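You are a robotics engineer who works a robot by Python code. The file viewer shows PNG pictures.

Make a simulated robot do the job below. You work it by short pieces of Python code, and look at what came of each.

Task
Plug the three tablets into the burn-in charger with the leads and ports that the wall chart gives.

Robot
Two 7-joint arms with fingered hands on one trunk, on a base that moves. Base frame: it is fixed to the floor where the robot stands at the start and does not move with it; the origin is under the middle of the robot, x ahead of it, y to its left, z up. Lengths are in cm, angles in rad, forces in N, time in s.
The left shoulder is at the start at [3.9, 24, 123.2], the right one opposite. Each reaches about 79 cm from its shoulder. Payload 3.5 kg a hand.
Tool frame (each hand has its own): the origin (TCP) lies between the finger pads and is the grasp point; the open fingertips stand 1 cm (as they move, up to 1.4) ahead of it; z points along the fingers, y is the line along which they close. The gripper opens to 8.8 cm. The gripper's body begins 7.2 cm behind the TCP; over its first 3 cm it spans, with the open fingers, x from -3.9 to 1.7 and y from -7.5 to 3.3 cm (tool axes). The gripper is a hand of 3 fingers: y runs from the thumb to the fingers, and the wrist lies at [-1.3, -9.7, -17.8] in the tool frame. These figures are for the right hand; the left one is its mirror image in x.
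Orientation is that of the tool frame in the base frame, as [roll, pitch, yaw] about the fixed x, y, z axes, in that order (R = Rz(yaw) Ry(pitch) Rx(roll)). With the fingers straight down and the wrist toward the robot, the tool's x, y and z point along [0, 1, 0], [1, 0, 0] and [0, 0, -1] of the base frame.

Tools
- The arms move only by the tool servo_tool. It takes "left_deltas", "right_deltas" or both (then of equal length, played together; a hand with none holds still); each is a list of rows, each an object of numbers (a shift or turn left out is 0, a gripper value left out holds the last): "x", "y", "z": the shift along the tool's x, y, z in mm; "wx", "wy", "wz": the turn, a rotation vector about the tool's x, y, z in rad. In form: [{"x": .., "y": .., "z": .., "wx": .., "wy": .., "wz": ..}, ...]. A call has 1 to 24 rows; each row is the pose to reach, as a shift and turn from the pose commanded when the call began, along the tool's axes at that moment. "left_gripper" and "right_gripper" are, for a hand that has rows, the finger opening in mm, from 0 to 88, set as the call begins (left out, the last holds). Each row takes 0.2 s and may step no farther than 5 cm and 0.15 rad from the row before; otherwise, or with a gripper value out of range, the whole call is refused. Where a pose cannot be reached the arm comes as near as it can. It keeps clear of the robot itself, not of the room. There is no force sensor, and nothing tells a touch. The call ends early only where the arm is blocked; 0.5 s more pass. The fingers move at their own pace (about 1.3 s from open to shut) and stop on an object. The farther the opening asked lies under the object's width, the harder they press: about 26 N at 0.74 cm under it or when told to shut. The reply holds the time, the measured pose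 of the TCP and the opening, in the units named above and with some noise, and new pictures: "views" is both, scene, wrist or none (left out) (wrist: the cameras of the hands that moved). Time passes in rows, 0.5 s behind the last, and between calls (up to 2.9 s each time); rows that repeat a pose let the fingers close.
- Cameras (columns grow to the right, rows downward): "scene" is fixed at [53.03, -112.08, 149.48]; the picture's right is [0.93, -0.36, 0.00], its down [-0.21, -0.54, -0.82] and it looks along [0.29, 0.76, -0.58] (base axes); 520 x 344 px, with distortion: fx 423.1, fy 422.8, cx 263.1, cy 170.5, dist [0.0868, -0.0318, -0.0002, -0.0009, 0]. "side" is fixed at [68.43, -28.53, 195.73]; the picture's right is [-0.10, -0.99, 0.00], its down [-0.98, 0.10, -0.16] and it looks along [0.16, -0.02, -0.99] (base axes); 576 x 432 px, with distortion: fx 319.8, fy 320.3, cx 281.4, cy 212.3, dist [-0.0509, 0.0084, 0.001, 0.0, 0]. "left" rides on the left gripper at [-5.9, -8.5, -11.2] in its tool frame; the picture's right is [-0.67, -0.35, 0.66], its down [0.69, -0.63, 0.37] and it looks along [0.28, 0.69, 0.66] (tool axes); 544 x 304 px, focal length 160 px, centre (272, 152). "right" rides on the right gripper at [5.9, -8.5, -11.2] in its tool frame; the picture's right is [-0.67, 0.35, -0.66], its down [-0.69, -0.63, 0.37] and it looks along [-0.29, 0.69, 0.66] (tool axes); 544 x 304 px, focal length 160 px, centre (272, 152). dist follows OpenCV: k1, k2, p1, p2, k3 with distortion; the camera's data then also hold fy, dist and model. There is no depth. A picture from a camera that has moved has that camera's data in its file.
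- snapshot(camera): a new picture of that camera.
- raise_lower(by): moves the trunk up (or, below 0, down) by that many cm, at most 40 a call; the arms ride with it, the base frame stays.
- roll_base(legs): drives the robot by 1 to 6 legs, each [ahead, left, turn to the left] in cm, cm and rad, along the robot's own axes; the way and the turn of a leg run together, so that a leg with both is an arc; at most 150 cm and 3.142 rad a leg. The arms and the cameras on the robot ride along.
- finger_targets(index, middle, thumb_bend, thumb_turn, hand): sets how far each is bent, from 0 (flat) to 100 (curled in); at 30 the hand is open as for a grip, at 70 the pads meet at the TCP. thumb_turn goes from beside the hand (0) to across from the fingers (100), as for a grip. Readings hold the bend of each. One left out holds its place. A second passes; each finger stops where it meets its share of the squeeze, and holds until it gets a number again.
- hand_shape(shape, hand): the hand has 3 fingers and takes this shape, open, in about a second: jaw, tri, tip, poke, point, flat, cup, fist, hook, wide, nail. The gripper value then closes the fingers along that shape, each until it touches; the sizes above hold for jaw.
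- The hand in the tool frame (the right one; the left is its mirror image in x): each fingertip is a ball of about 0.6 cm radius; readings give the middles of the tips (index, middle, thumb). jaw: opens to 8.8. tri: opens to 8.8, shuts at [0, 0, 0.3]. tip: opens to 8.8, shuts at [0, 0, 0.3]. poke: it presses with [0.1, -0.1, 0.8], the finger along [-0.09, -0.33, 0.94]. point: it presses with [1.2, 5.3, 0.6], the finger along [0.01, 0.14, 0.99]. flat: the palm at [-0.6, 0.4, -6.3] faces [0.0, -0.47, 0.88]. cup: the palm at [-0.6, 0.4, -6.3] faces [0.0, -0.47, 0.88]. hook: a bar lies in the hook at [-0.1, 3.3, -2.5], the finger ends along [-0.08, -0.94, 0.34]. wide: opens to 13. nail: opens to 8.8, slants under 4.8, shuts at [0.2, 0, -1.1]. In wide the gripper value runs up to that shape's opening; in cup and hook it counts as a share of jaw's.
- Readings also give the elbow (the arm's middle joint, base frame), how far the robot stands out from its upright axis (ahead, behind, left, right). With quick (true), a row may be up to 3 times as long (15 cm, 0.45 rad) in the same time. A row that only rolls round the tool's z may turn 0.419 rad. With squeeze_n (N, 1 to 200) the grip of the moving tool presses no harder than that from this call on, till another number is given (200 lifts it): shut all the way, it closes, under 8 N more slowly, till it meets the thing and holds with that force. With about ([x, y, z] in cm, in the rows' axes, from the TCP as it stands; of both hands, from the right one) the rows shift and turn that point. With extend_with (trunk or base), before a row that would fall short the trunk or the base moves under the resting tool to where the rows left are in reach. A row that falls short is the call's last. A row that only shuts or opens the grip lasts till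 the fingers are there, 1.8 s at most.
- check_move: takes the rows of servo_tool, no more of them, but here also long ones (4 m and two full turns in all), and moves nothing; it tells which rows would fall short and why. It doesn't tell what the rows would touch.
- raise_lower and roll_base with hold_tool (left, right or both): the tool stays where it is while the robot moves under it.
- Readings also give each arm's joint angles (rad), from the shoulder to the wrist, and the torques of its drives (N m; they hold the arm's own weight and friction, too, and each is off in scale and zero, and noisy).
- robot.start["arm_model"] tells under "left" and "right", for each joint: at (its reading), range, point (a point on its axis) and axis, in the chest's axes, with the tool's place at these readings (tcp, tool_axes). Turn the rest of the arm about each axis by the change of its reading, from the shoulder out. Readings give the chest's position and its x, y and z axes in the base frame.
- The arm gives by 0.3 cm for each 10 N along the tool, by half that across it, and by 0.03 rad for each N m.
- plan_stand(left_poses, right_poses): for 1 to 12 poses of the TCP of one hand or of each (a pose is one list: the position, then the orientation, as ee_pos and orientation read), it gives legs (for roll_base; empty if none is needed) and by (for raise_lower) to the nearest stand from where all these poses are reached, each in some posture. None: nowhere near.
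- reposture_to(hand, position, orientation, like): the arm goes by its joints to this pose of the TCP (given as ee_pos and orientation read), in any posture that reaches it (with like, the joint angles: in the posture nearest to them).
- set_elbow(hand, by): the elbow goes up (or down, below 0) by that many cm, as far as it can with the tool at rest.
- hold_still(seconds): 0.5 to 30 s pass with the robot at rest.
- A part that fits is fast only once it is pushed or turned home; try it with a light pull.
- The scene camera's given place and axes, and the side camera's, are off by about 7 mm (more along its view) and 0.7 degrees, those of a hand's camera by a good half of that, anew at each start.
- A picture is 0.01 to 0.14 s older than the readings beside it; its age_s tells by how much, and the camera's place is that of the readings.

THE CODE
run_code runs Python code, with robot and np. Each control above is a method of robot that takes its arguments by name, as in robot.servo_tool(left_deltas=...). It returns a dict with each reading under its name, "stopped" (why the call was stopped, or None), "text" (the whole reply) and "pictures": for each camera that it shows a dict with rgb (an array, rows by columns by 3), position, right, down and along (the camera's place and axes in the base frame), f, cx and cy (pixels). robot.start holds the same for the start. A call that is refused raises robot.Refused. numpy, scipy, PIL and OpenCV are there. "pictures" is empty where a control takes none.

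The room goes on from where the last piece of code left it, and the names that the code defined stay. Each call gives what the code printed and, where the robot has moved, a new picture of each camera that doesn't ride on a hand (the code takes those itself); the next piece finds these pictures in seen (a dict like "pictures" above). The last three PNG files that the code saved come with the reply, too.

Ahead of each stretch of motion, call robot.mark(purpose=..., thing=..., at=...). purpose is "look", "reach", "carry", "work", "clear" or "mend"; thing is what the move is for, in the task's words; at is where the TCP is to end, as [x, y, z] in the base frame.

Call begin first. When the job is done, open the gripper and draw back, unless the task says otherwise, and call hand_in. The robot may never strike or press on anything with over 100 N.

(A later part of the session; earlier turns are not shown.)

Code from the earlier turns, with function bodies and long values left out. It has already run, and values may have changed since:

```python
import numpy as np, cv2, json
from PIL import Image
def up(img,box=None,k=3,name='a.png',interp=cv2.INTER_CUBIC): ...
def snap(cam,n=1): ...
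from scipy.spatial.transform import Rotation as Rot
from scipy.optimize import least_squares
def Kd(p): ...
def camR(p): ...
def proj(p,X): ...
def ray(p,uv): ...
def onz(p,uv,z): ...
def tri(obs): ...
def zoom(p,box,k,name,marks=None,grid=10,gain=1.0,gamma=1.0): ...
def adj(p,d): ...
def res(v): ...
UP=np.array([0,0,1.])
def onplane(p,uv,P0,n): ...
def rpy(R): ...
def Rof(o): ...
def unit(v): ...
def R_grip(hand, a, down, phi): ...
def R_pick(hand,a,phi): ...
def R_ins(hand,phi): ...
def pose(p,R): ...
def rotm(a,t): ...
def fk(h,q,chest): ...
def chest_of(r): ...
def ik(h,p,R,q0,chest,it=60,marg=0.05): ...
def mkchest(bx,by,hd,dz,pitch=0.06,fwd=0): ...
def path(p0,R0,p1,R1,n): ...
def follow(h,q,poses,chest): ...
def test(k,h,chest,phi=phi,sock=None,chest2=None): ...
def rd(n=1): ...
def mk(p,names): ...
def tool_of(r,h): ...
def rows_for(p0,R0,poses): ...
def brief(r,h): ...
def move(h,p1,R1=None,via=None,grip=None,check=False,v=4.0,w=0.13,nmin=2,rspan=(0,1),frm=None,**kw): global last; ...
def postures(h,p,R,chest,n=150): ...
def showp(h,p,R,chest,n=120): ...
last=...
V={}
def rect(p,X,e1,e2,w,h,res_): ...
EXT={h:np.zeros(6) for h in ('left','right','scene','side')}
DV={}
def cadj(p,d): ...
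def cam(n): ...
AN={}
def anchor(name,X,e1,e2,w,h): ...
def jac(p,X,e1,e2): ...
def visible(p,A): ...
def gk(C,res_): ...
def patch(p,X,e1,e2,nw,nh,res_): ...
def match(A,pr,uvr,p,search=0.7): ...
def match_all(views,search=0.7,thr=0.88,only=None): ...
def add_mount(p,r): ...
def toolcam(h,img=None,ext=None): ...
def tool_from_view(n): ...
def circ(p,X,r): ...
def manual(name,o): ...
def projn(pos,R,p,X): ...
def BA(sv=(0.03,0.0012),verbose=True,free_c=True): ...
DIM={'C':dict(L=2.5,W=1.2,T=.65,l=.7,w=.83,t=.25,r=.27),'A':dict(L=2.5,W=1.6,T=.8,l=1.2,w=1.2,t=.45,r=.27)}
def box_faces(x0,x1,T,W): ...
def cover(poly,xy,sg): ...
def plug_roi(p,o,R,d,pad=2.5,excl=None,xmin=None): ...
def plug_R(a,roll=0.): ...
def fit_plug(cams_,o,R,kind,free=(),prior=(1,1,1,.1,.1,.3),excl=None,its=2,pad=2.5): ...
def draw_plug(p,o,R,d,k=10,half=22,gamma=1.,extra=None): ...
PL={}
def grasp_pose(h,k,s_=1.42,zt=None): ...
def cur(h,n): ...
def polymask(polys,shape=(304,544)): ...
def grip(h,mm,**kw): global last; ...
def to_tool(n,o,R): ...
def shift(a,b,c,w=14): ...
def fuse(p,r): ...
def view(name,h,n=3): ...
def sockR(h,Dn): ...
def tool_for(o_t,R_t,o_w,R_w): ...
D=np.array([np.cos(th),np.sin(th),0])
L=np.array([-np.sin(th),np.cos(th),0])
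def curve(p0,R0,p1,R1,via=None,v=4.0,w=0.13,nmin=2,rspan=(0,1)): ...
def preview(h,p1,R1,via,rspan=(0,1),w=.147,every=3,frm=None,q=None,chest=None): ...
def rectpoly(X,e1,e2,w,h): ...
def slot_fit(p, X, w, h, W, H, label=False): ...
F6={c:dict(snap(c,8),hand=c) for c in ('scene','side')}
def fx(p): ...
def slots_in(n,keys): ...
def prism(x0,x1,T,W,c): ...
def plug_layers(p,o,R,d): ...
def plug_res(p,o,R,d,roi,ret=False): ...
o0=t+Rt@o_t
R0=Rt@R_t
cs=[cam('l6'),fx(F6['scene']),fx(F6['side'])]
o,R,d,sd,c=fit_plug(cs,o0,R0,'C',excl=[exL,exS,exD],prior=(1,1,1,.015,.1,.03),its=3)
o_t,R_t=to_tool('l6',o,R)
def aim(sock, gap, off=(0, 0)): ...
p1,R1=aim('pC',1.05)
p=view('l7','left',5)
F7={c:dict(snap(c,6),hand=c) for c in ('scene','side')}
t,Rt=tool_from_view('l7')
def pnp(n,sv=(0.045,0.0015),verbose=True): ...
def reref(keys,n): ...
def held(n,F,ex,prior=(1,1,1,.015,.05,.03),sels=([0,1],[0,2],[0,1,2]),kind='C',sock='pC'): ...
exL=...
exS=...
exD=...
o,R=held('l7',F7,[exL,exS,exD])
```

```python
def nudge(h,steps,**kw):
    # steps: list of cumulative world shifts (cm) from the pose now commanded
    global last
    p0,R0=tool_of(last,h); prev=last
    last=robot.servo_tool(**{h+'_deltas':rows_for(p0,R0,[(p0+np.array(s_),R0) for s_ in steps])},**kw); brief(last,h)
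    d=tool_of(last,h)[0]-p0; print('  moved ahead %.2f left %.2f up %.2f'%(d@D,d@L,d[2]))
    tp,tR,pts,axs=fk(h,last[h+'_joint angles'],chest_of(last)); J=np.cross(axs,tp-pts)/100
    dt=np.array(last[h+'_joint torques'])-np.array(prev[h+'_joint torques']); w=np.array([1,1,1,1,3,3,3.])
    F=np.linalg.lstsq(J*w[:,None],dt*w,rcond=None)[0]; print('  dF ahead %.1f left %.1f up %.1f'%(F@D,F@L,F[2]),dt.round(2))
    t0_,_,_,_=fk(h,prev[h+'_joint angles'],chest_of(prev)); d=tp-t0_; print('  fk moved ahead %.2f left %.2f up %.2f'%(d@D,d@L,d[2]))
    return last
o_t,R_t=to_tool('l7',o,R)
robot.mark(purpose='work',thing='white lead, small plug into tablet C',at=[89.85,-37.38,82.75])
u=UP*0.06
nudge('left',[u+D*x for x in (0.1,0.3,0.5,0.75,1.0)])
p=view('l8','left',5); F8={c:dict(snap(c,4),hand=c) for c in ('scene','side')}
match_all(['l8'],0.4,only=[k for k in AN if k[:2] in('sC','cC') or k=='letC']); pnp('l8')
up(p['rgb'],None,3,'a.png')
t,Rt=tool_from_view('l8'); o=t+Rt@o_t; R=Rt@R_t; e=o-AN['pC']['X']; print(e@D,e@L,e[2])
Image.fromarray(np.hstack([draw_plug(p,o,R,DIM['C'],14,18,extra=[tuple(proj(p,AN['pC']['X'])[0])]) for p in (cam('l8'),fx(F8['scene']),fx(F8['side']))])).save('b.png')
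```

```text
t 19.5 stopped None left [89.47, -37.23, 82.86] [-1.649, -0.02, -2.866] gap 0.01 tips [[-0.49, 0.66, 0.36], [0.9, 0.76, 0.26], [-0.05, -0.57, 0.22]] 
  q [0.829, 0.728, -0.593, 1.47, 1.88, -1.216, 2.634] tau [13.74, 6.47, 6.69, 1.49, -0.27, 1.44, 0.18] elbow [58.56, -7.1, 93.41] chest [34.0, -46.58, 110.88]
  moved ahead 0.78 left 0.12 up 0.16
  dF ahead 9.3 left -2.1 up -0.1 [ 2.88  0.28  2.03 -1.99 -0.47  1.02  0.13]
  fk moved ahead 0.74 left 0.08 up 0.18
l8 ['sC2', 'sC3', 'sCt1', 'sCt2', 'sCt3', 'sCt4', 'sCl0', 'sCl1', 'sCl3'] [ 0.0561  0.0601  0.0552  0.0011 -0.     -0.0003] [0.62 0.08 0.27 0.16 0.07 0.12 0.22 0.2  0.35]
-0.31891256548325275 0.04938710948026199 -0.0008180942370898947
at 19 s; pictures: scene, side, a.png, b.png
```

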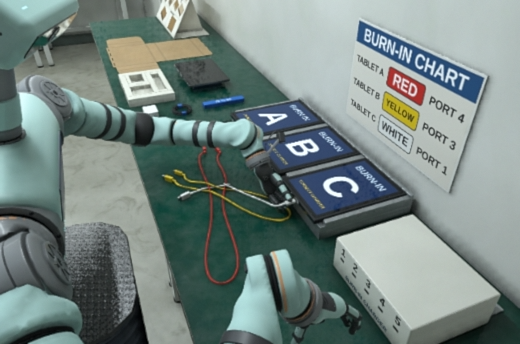

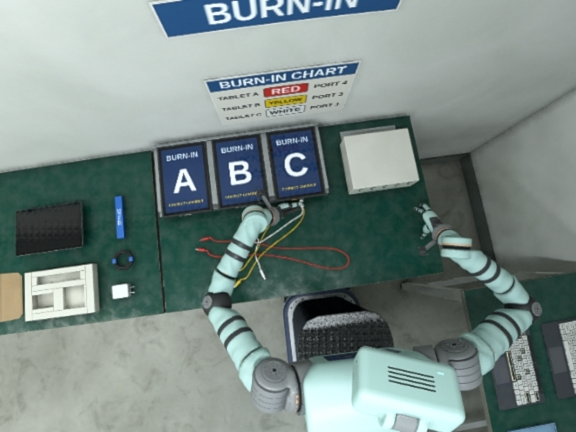

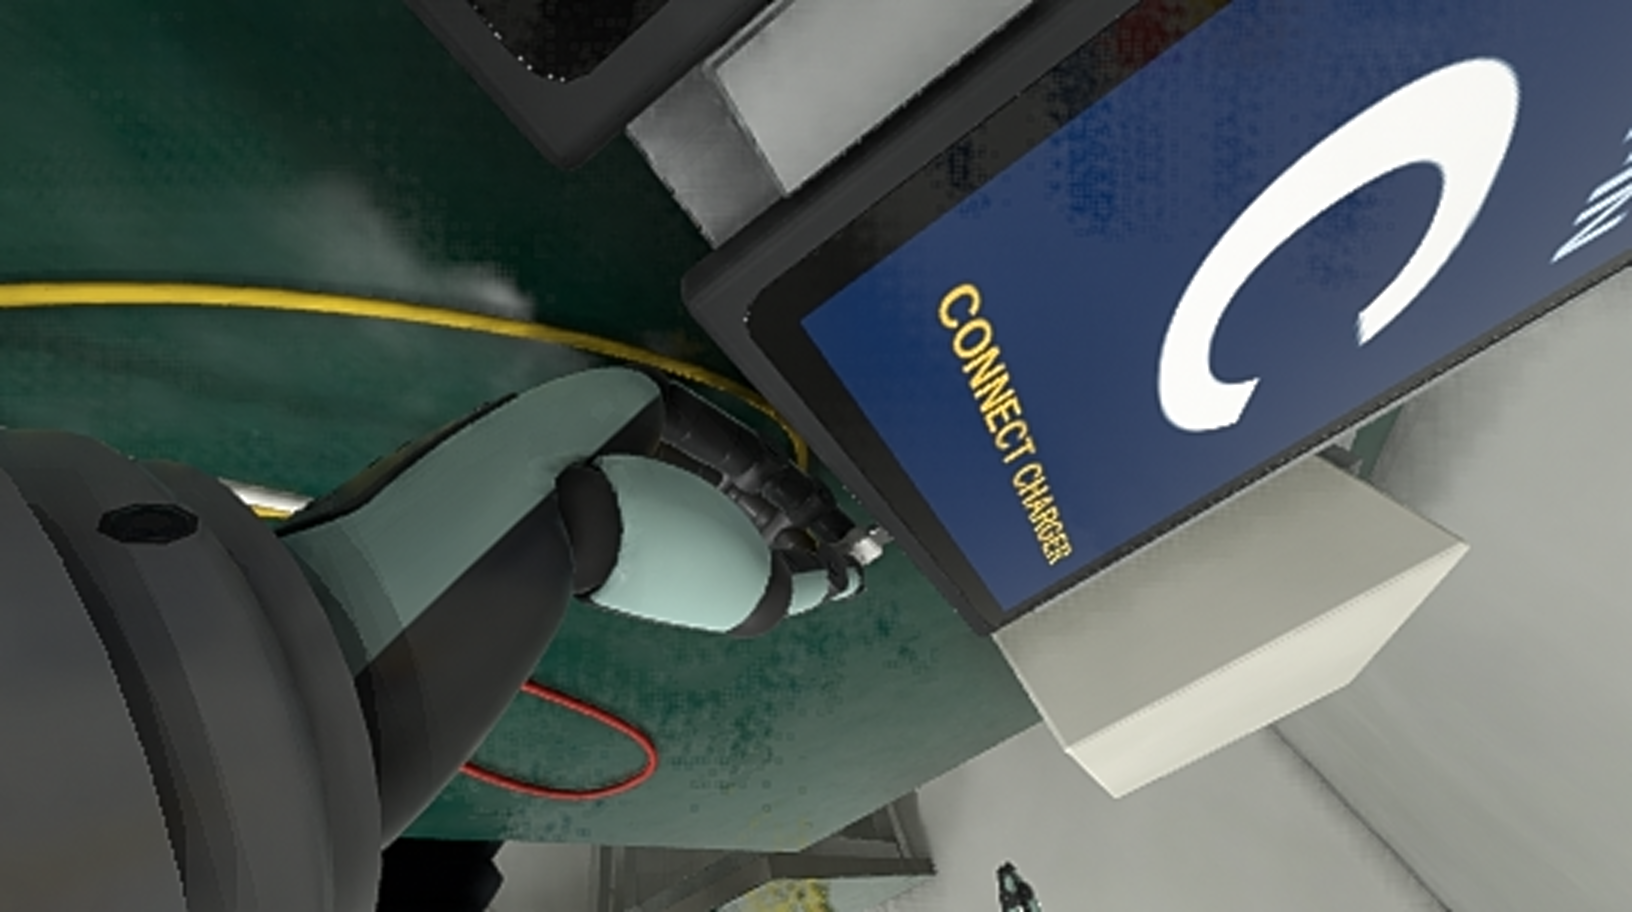

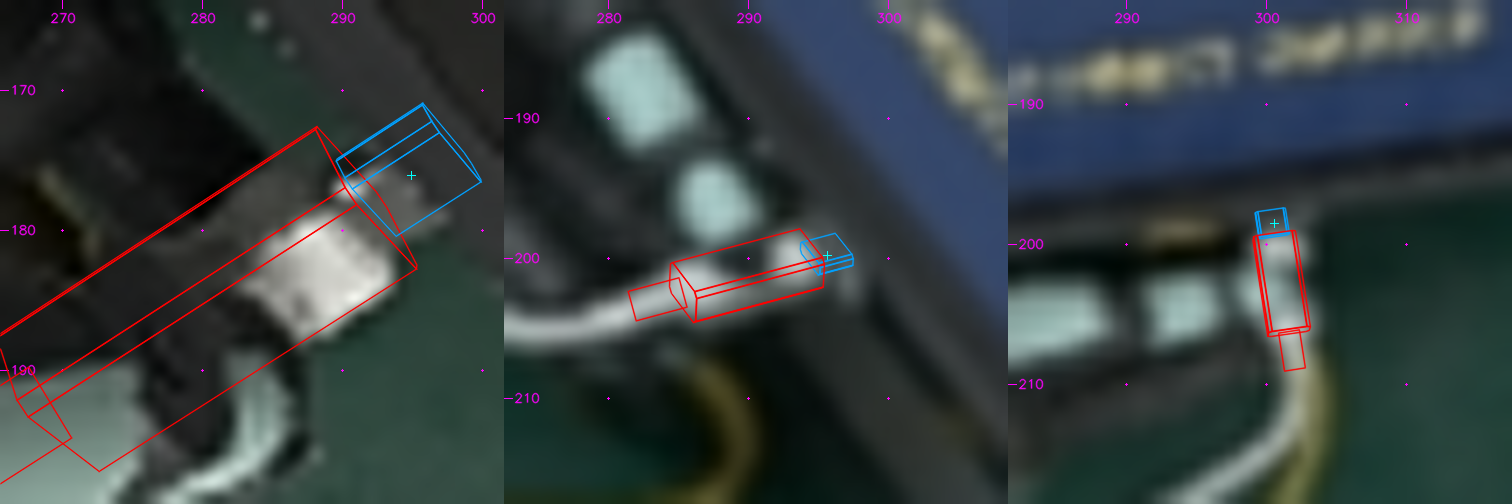

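```python
exL8=polymask([[(250,160),(277,165),(286,174),(282,178),(284,185),(289,189),(289,215),(250,215)],[(287,165),(310,165),(310,190),(299,182),(292,174)]])
exS8=polymask([[(272,188),(291,188),(291,204),(286,204),(284,201),(272,203)],[(294,190),(305,190),(305,210),(296,210),(295,201)]],(344,520))
exD8=polymask([[(288,198),(299,198),(300,202),(302,202),(302,204),(300,205),(300,215),(288,215)],[(288,190),(310,190),(310,199),(288,199)],[(295,208),(310,208),(310,220),(295,220)]],(432,576))
o8,R8=held('l8',F8,[exL8,exS8,exD8])
Image.fromarray(np.hstack([zoom(V[n],(270,160,310,195),20,None,gamma=.7,grid=5) for n in ('l7','l8')])).save('a.png')
Image.fromarray(np.hstack([zoom(F,(275,185,305,212),26,None,gamma=.7,grid=5) for F in (F7['scene'],F8['scene'])])).save('c.png')
```

```text
[0, 1] nose from socket: ahead 0.21 left -0.00 up -0.02 tool [-1.24 -0.07  0.77] rot [-0.9  1.1  0.1] [0.016 0.027 0.035]
[0, 2] nose from socket: ahead 0.21 left 0.02 up 0.00 tool [-1.25 -0.08  0.75] rot [-0.9  1.3 -0.3] [0.023 0.053 0.069]
[0, 1, 2] nose from socket: ahead 0.21 left -0.00 up -0.01 tool [-1.25 -0.07  0.77] rot [-0.9  0.8 -0.2] [0.015 0.025 0.032]
at 19 s; pictures: b.png, a.png, c.png
```

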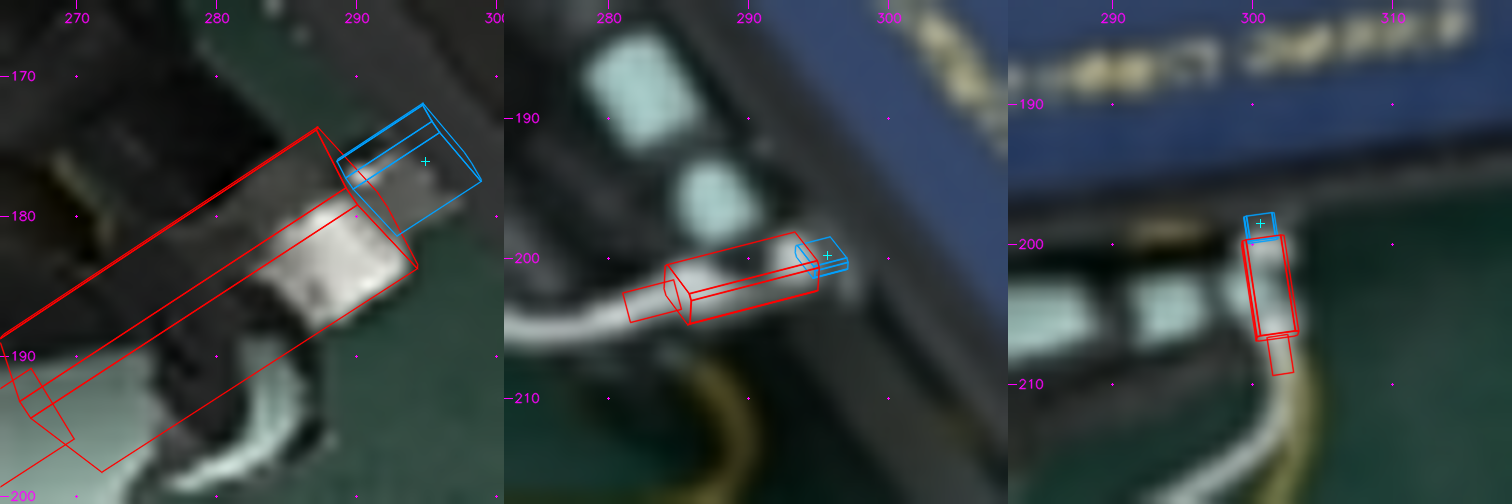

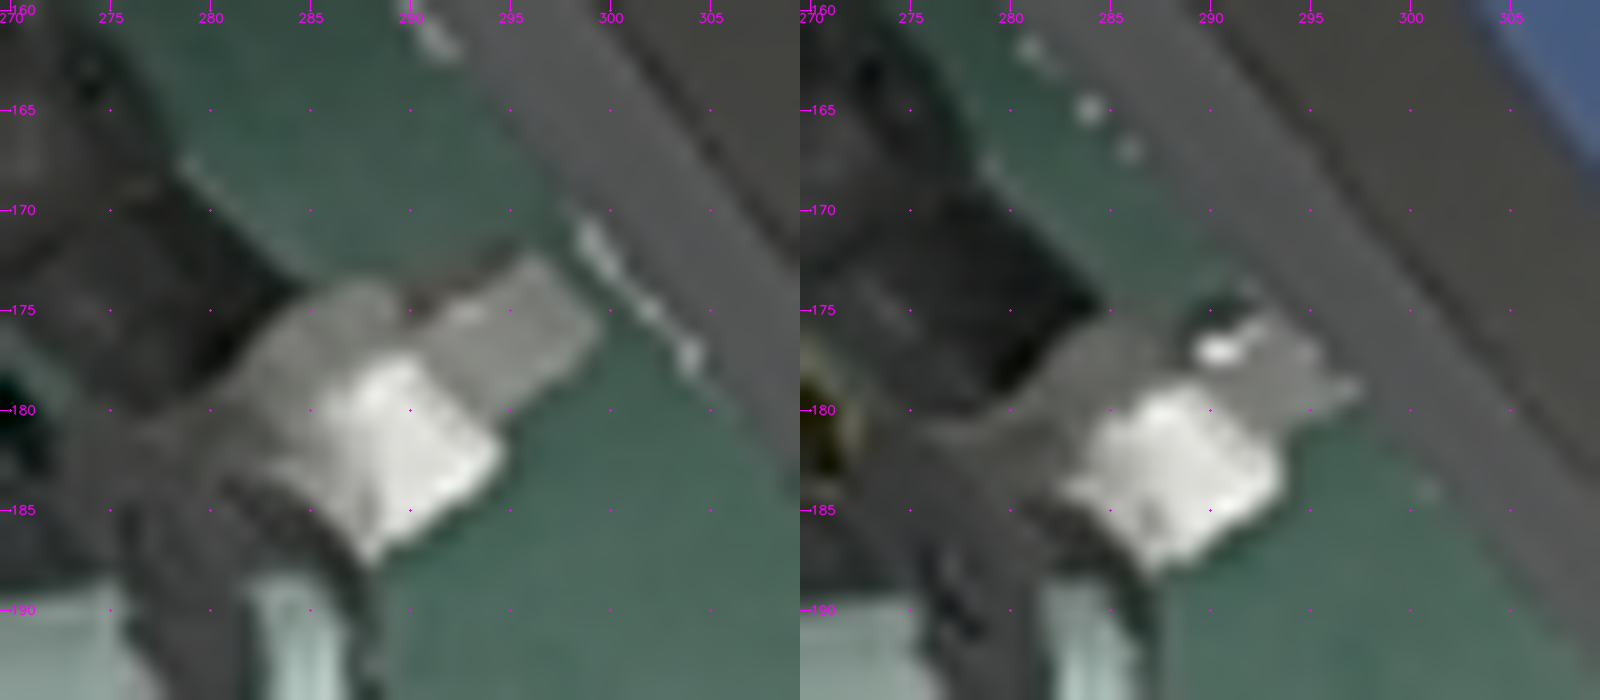

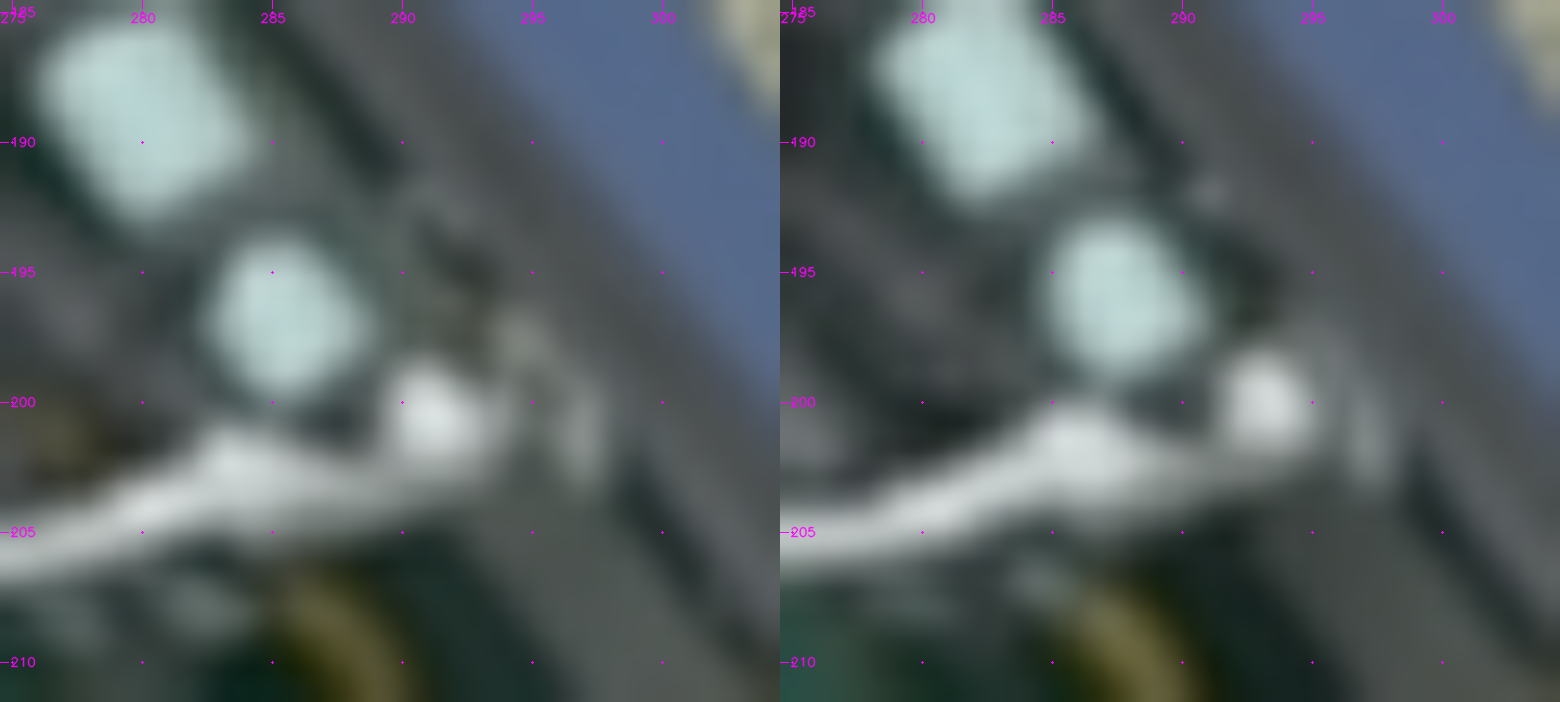

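```python
nudge('left',[D*x for x in (0.2,0.4,0.6)])
p=view('l9','left',5); F9={c:dict(snap(c,4),hand=c) for c in ('scene','side')}
match_all(['l9'],0.5,only=[k for k in AN if k[:2] in('sC','cC') or k=='letC']); pnp('l9',sv=(.15,.0015))
t,Rt=tool_from_view('l9'); o=t+Rt@o_t; R=Rt@R_t; e=o-AN['pC']['X']; print(e@D,e@L,e[2])
Image.fromarray(np.hstack([zoom(V[n],(265,160,305,195),20,None,gamma=.7,grid=5) for n in ('l8','l9')])).save('a.png')
Image.fromarray(np.hstack([zoom(F,(275,185,305,212),26,None,gamma=.7,grid=5) for F in (F8['scene'],F9['scene'])])).save('c.png')
for F in (F7,F8,F9): print(shift(F6['scene']['rgb'],F['scene']['rgb'],(340,186),22))
```

```text
t 20.4 stopped None left [89.93, -37.25, 82.75] [-1.648, -0.021, -2.868] gap 0.01 tips [[-0.49, 0.66, 0.36], [0.9, 0.76, 0.26], [0.06, -0.58, 0.34]] 
  q [0.845, 0.719, -0.595, 1.438, 1.892, -1.227, 2.621] tau [15.97, 7.09, 8.14, 1.49, -0.39, 2.23, 0.29] elbow [58.94, -7.44, 93.44] chest [33.85, -46.61, 110.75]
  moved ahead 0.46 left -0.04 up -0.11
  dF ahead 4.3 left -0.5 up 2.0 [ 2.23  0.62  1.45  0.   -0.12  0.79  0.11]
  fk moved ahead 0.40 left -0.00 up -0.16
l9 ['sC2', 'sC3', 'sCt1', 'sCt2', 'sCt3', 'sCt4', 'sCl0', 'sCl1', 'sCl3'] [ 0.1129  0.043   0.0735  0.0004 -0.0002 -0.    ] [0.48 0.04 0.27 0.12 0.13 0.09 0.25 0.36 0.24]
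0.19150931389862172 0.04784311168303101 -7.894709368372332e-05
(array([-0., -0.], dtype=float32), 1.0)
(array([ 0.24, -0.05], dtype=float32), 0.998)
(array([ 0.24, -0.06], dtype=float32), 0.998)
at 20 s; pictures: scene, side, a.png, c.png
```

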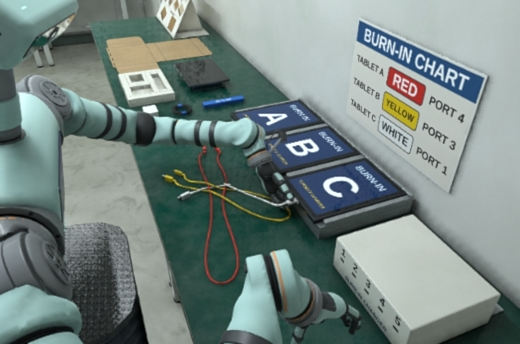

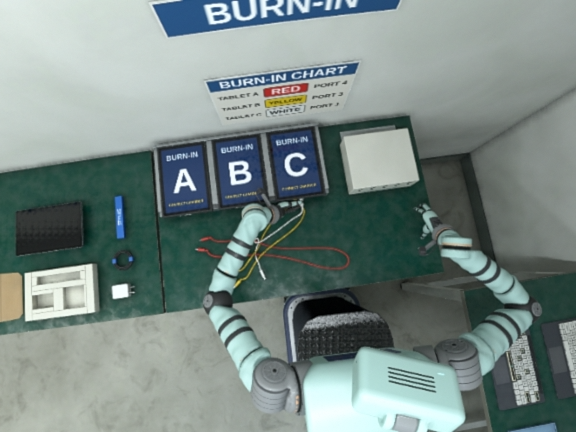

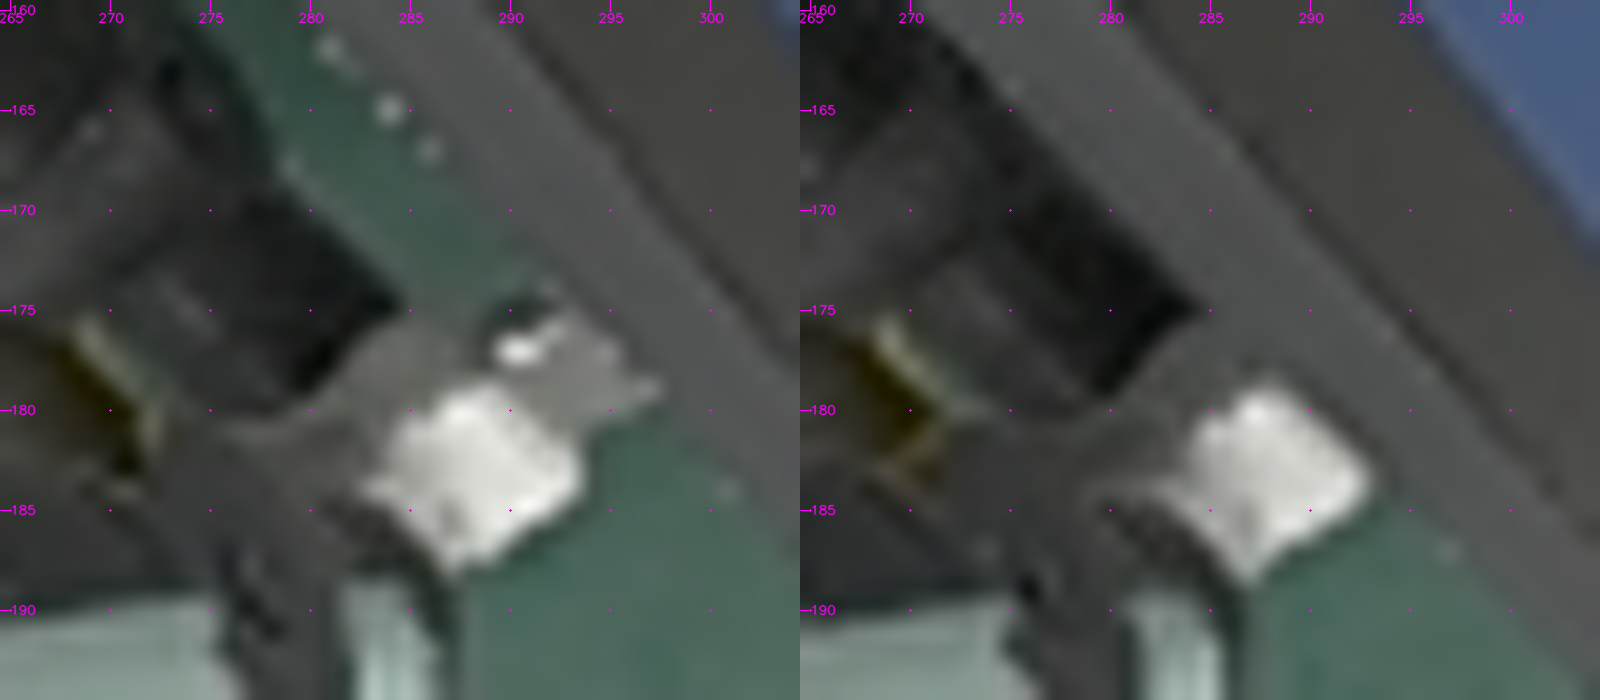

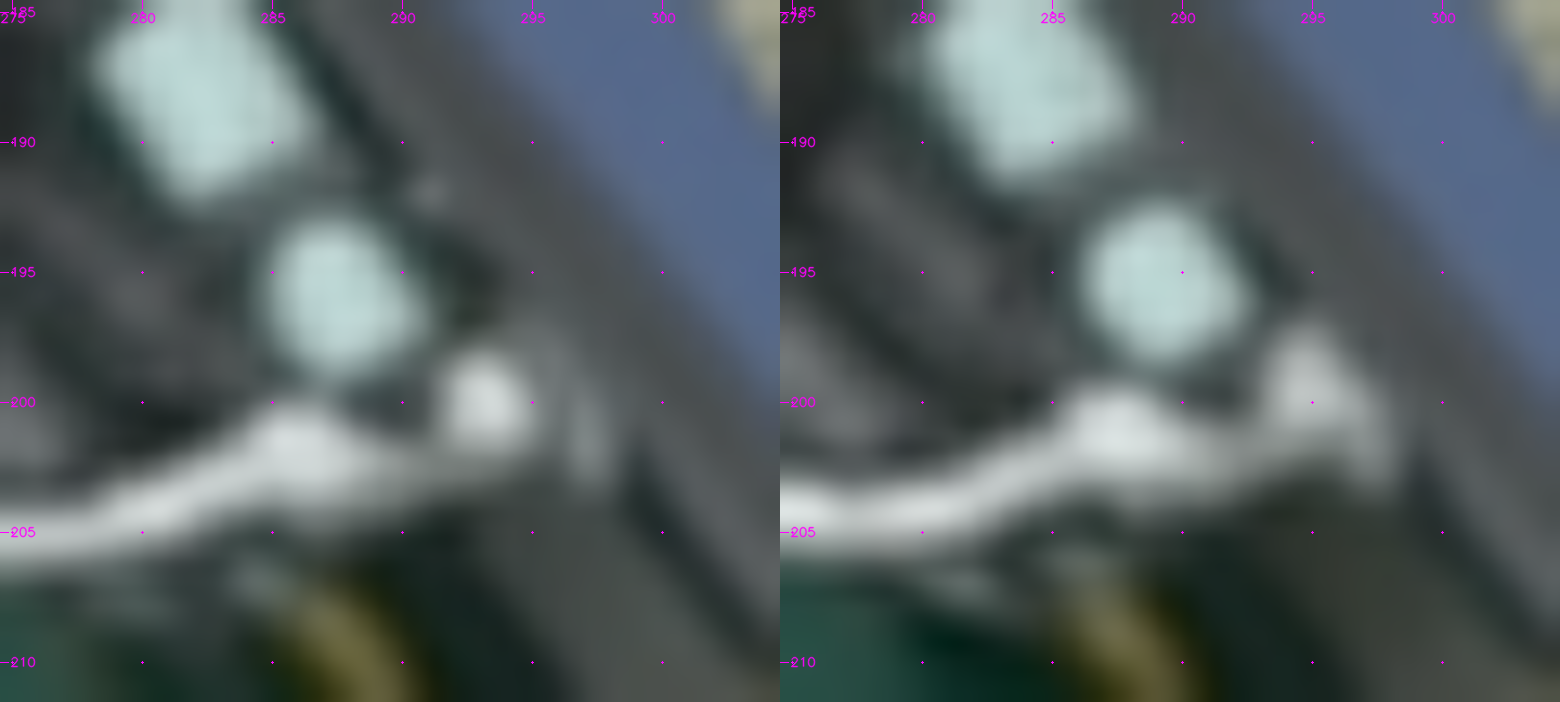

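```python
nudge('left',[D*x for x in (0.12,0.22)])
p=view('l10','left',3)
match_all(['l10'],0.5,only=[k for k in AN if k[:2] in('sC','cC') or k=='letC']); pnp('l10',sv=(.15,.0015))
t,Rt=tool_from_view('l10'); o=t+Rt@o_t; e=o-AN['pC']['X']; print(e@D,e@L,e[2])
nudge('left',[D*x for x in (-0.35,-0.7,-0.95)])
p=view('l11','left',3); F11={c:dict(snap(c,4),hand=c) for c in ('scene',)}
match_all(['l11'],0.5,only=[k for k in AN if k[:2] in('sC','cC') or k=='letC']); pnp('l11',sv=(.15,.0015))
t,Rt=tool_from_view('l11'); o=t+Rt@o_t; e=o-AN['pC']['X']; print(e@D,e@L,e[2])
Image.fromarray(np.hstack([zoom(V[n],(270,160,303,195),16,None,gamma=.7,grid=5) for n in ('l9','l10','l11')])).save('a.png')
```

```text
t 21.0 stopped None left [90.02, -37.3, 82.82] [-1.648, -0.021, -2.868] gap 0.04 tips [[-0.53, 0.71, 0.27], [0.9, 0.76, 0.26], [0.1, -0.58, 0.13]] 
  q [0.848, 0.716, -0.595, 1.428, 1.895, -1.229, 2.615] tau [16.05, 7.76, 8.98, 0.47, -0.76, 2.54, 0.34] elbow [59.13, -7.54, 93.25] chest [33.67, -46.81, 110.89]
  moved ahead 0.09 left -0.05 up 0.07
  dF ahead 3.4 left 0.5 up -0.8 [ 0.08  0.67  0.84 -1.02 -0.37  0.31  0.05]
  fk moved ahead -0.02 left -0.15 up 0.10
l10 ['sC2', 'sC3', 'sCt1', 'sCt2', 'sCt3', 'sCt4', 'sCl0', 'sCl1', 'sCl3'] [0.0614 0.0281 0.0968 0.0004 0.0004 0.    ] [0.45 0.05 0.22 0.1  0.14 0.09 0.47 0.15 0.3 ]
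0.2637669531242581 0.06126170036327364 -0.04080946075191605
t 21.8 stopped None left [89.76, -37.42, 82.85] [-1.646, -0.02, -2.863] gap 0.04 tips [[-0.53, 0.71, 0.27], [0.9, 0.76, 0.26], [-0.13, -0.6, 0.28]] 
  q [0.833, 0.73, -0.595, 1.471, 1.878, -1.211, 2.637] tau [10.63, 5.52, 4.05, 3.96, 0.5, 0.19, -0.05] elbow [58.7, -6.88, 93.56] chest [34.25, -46.74, 110.8]
  moved ahead -0.26 left -0.11 up 0.03
  dF ahead -19.3 left 1.5 up -0.9 [-5.42 -2.24 -4.93  3.49  1.26 -2.35 -0.39]
  fk moved ahead -0.07 left -0.04 up 0.05
l11 ['sC2', 'sC3', 'sCt1', 'sCt2', 'sCt3', 'sCt4', 'sCl0', 'sCl1', 'sCl3'] [ 0.0448  0.0254  0.0169  0.0003  0.0003 -0.0001] [0.72 0.07 0.23 0.1  0.15 0.08 0.49 0.12 0.34]
0.011948350763999332 0.033021665087867566 0.0001923473853651103
at 22 s; pictures: scene, side, a.png
```

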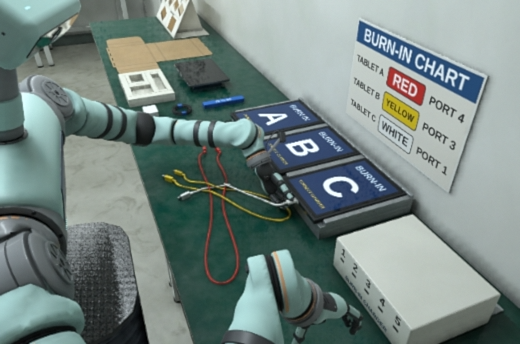

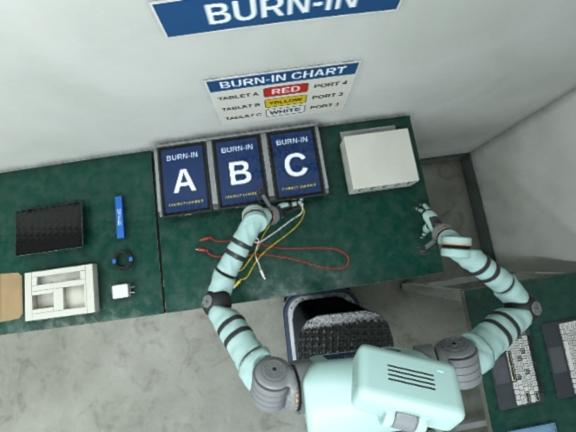

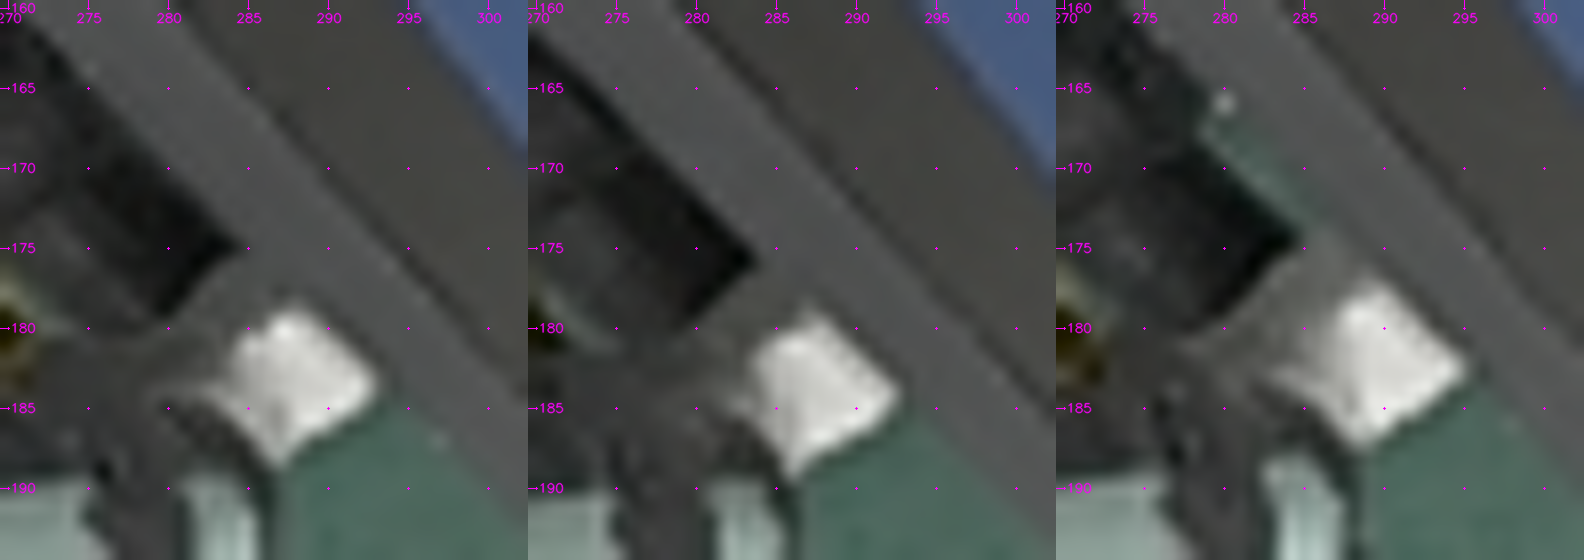

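```python
F={c:dict(snap(c,6),hand=c) for c in ('scene','side')}
o,R,d=PL['wA']
o,R,d,sd,c=fit_plug([fx(F['scene']),fx(F['side'])],o,R,'A',its=3,prior=(1,1,.3,.1,.05,.3)); print(o.round(2),np.degrees(rpy(R)).round(1),sd.round(2)); print(PL['wA'][0])
PL['wA']=(o,R,d)
Image.fromarray(np.hstack([draw_plug(fx(F[c]),o,R,d,14,24) for c in F])).save('a.png')
Image.fromarray(np.hstack([zoom(F['scene'],(150,130,320,250),5,None),zoom(F['side'],(185,185,330,305),5,None)])).save('b.png')
```

```text
[ 65.16 -21.49  78.77] [  -3.     3.2 -161.7] [0.03 0.03 0.04 0.02 0.02 0.01]
[ 64.9673514  -22.2127427   78.72615276]
at 22 s; pictures: a.png, b.png
```

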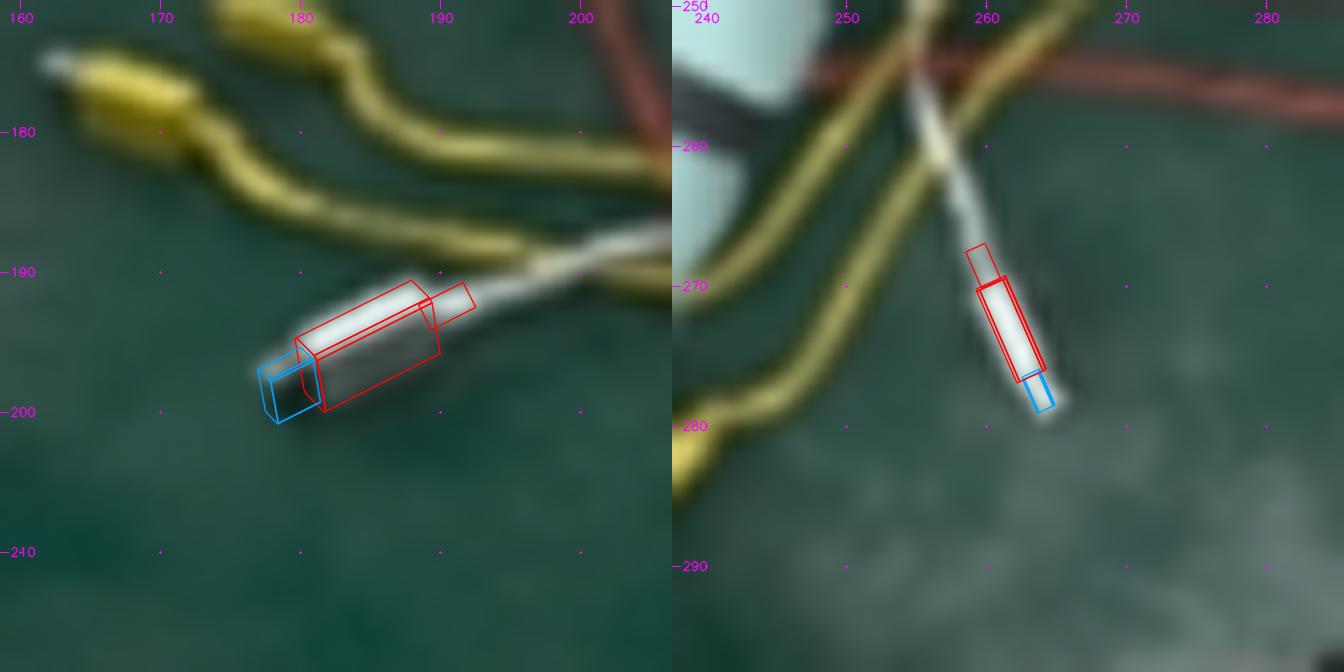

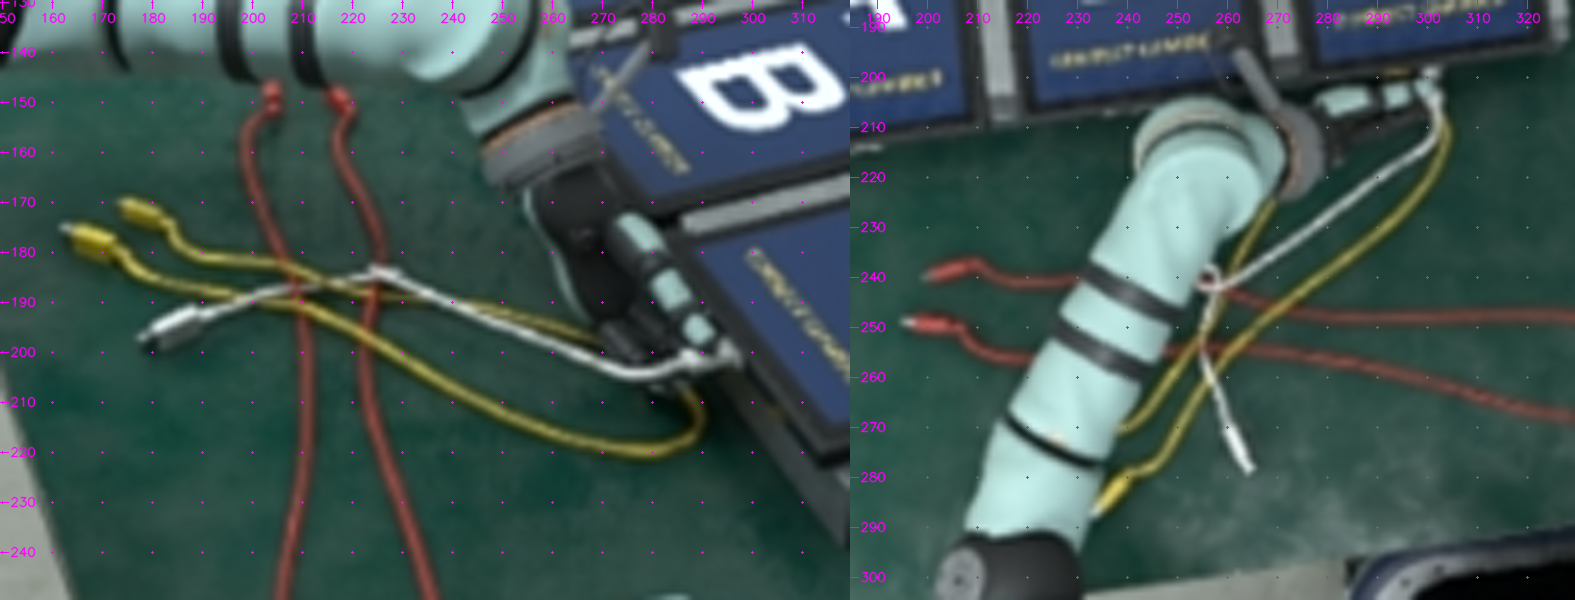

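```python
def top(p,z=78.4,x=(60,90),y=(5,-45),res_=0.035):
    return rect(p,np.array([(x[0]+x[1])/2,(y[0]+y[1])/2,z]),np.array([0,-1.,0]),np.array([-1.,0,0]),y[0]-y[1],x[1]-x[0],res_)
kw=dict(x=(64,84),y=(-6,-28),res_=0.03)
Image.fromarray(np.vstack([np.hstack([top(cam(n),**kw) for n in ns]) for ns in (('l0','r0'),('l2','l1'))])).save('a.png')
Image.fromarray(np.vstack([np.hstack([top(cam(n),**kw) for n in ns]) for ns in (('l3','l5'),('scene','side'))])).save('b.png')
F={c:dict(snap(c,10),hand=c) for c in ('scene','side')}
Image.fromarray(np.hstack([zoom(F['scene'],(195,170,245,210),16,None),zoom(F['side'],(240,225,280,265),16,None)])).save('c.png')
```

```text
at 22 s; pictures: a.png, b.png, c.png
```

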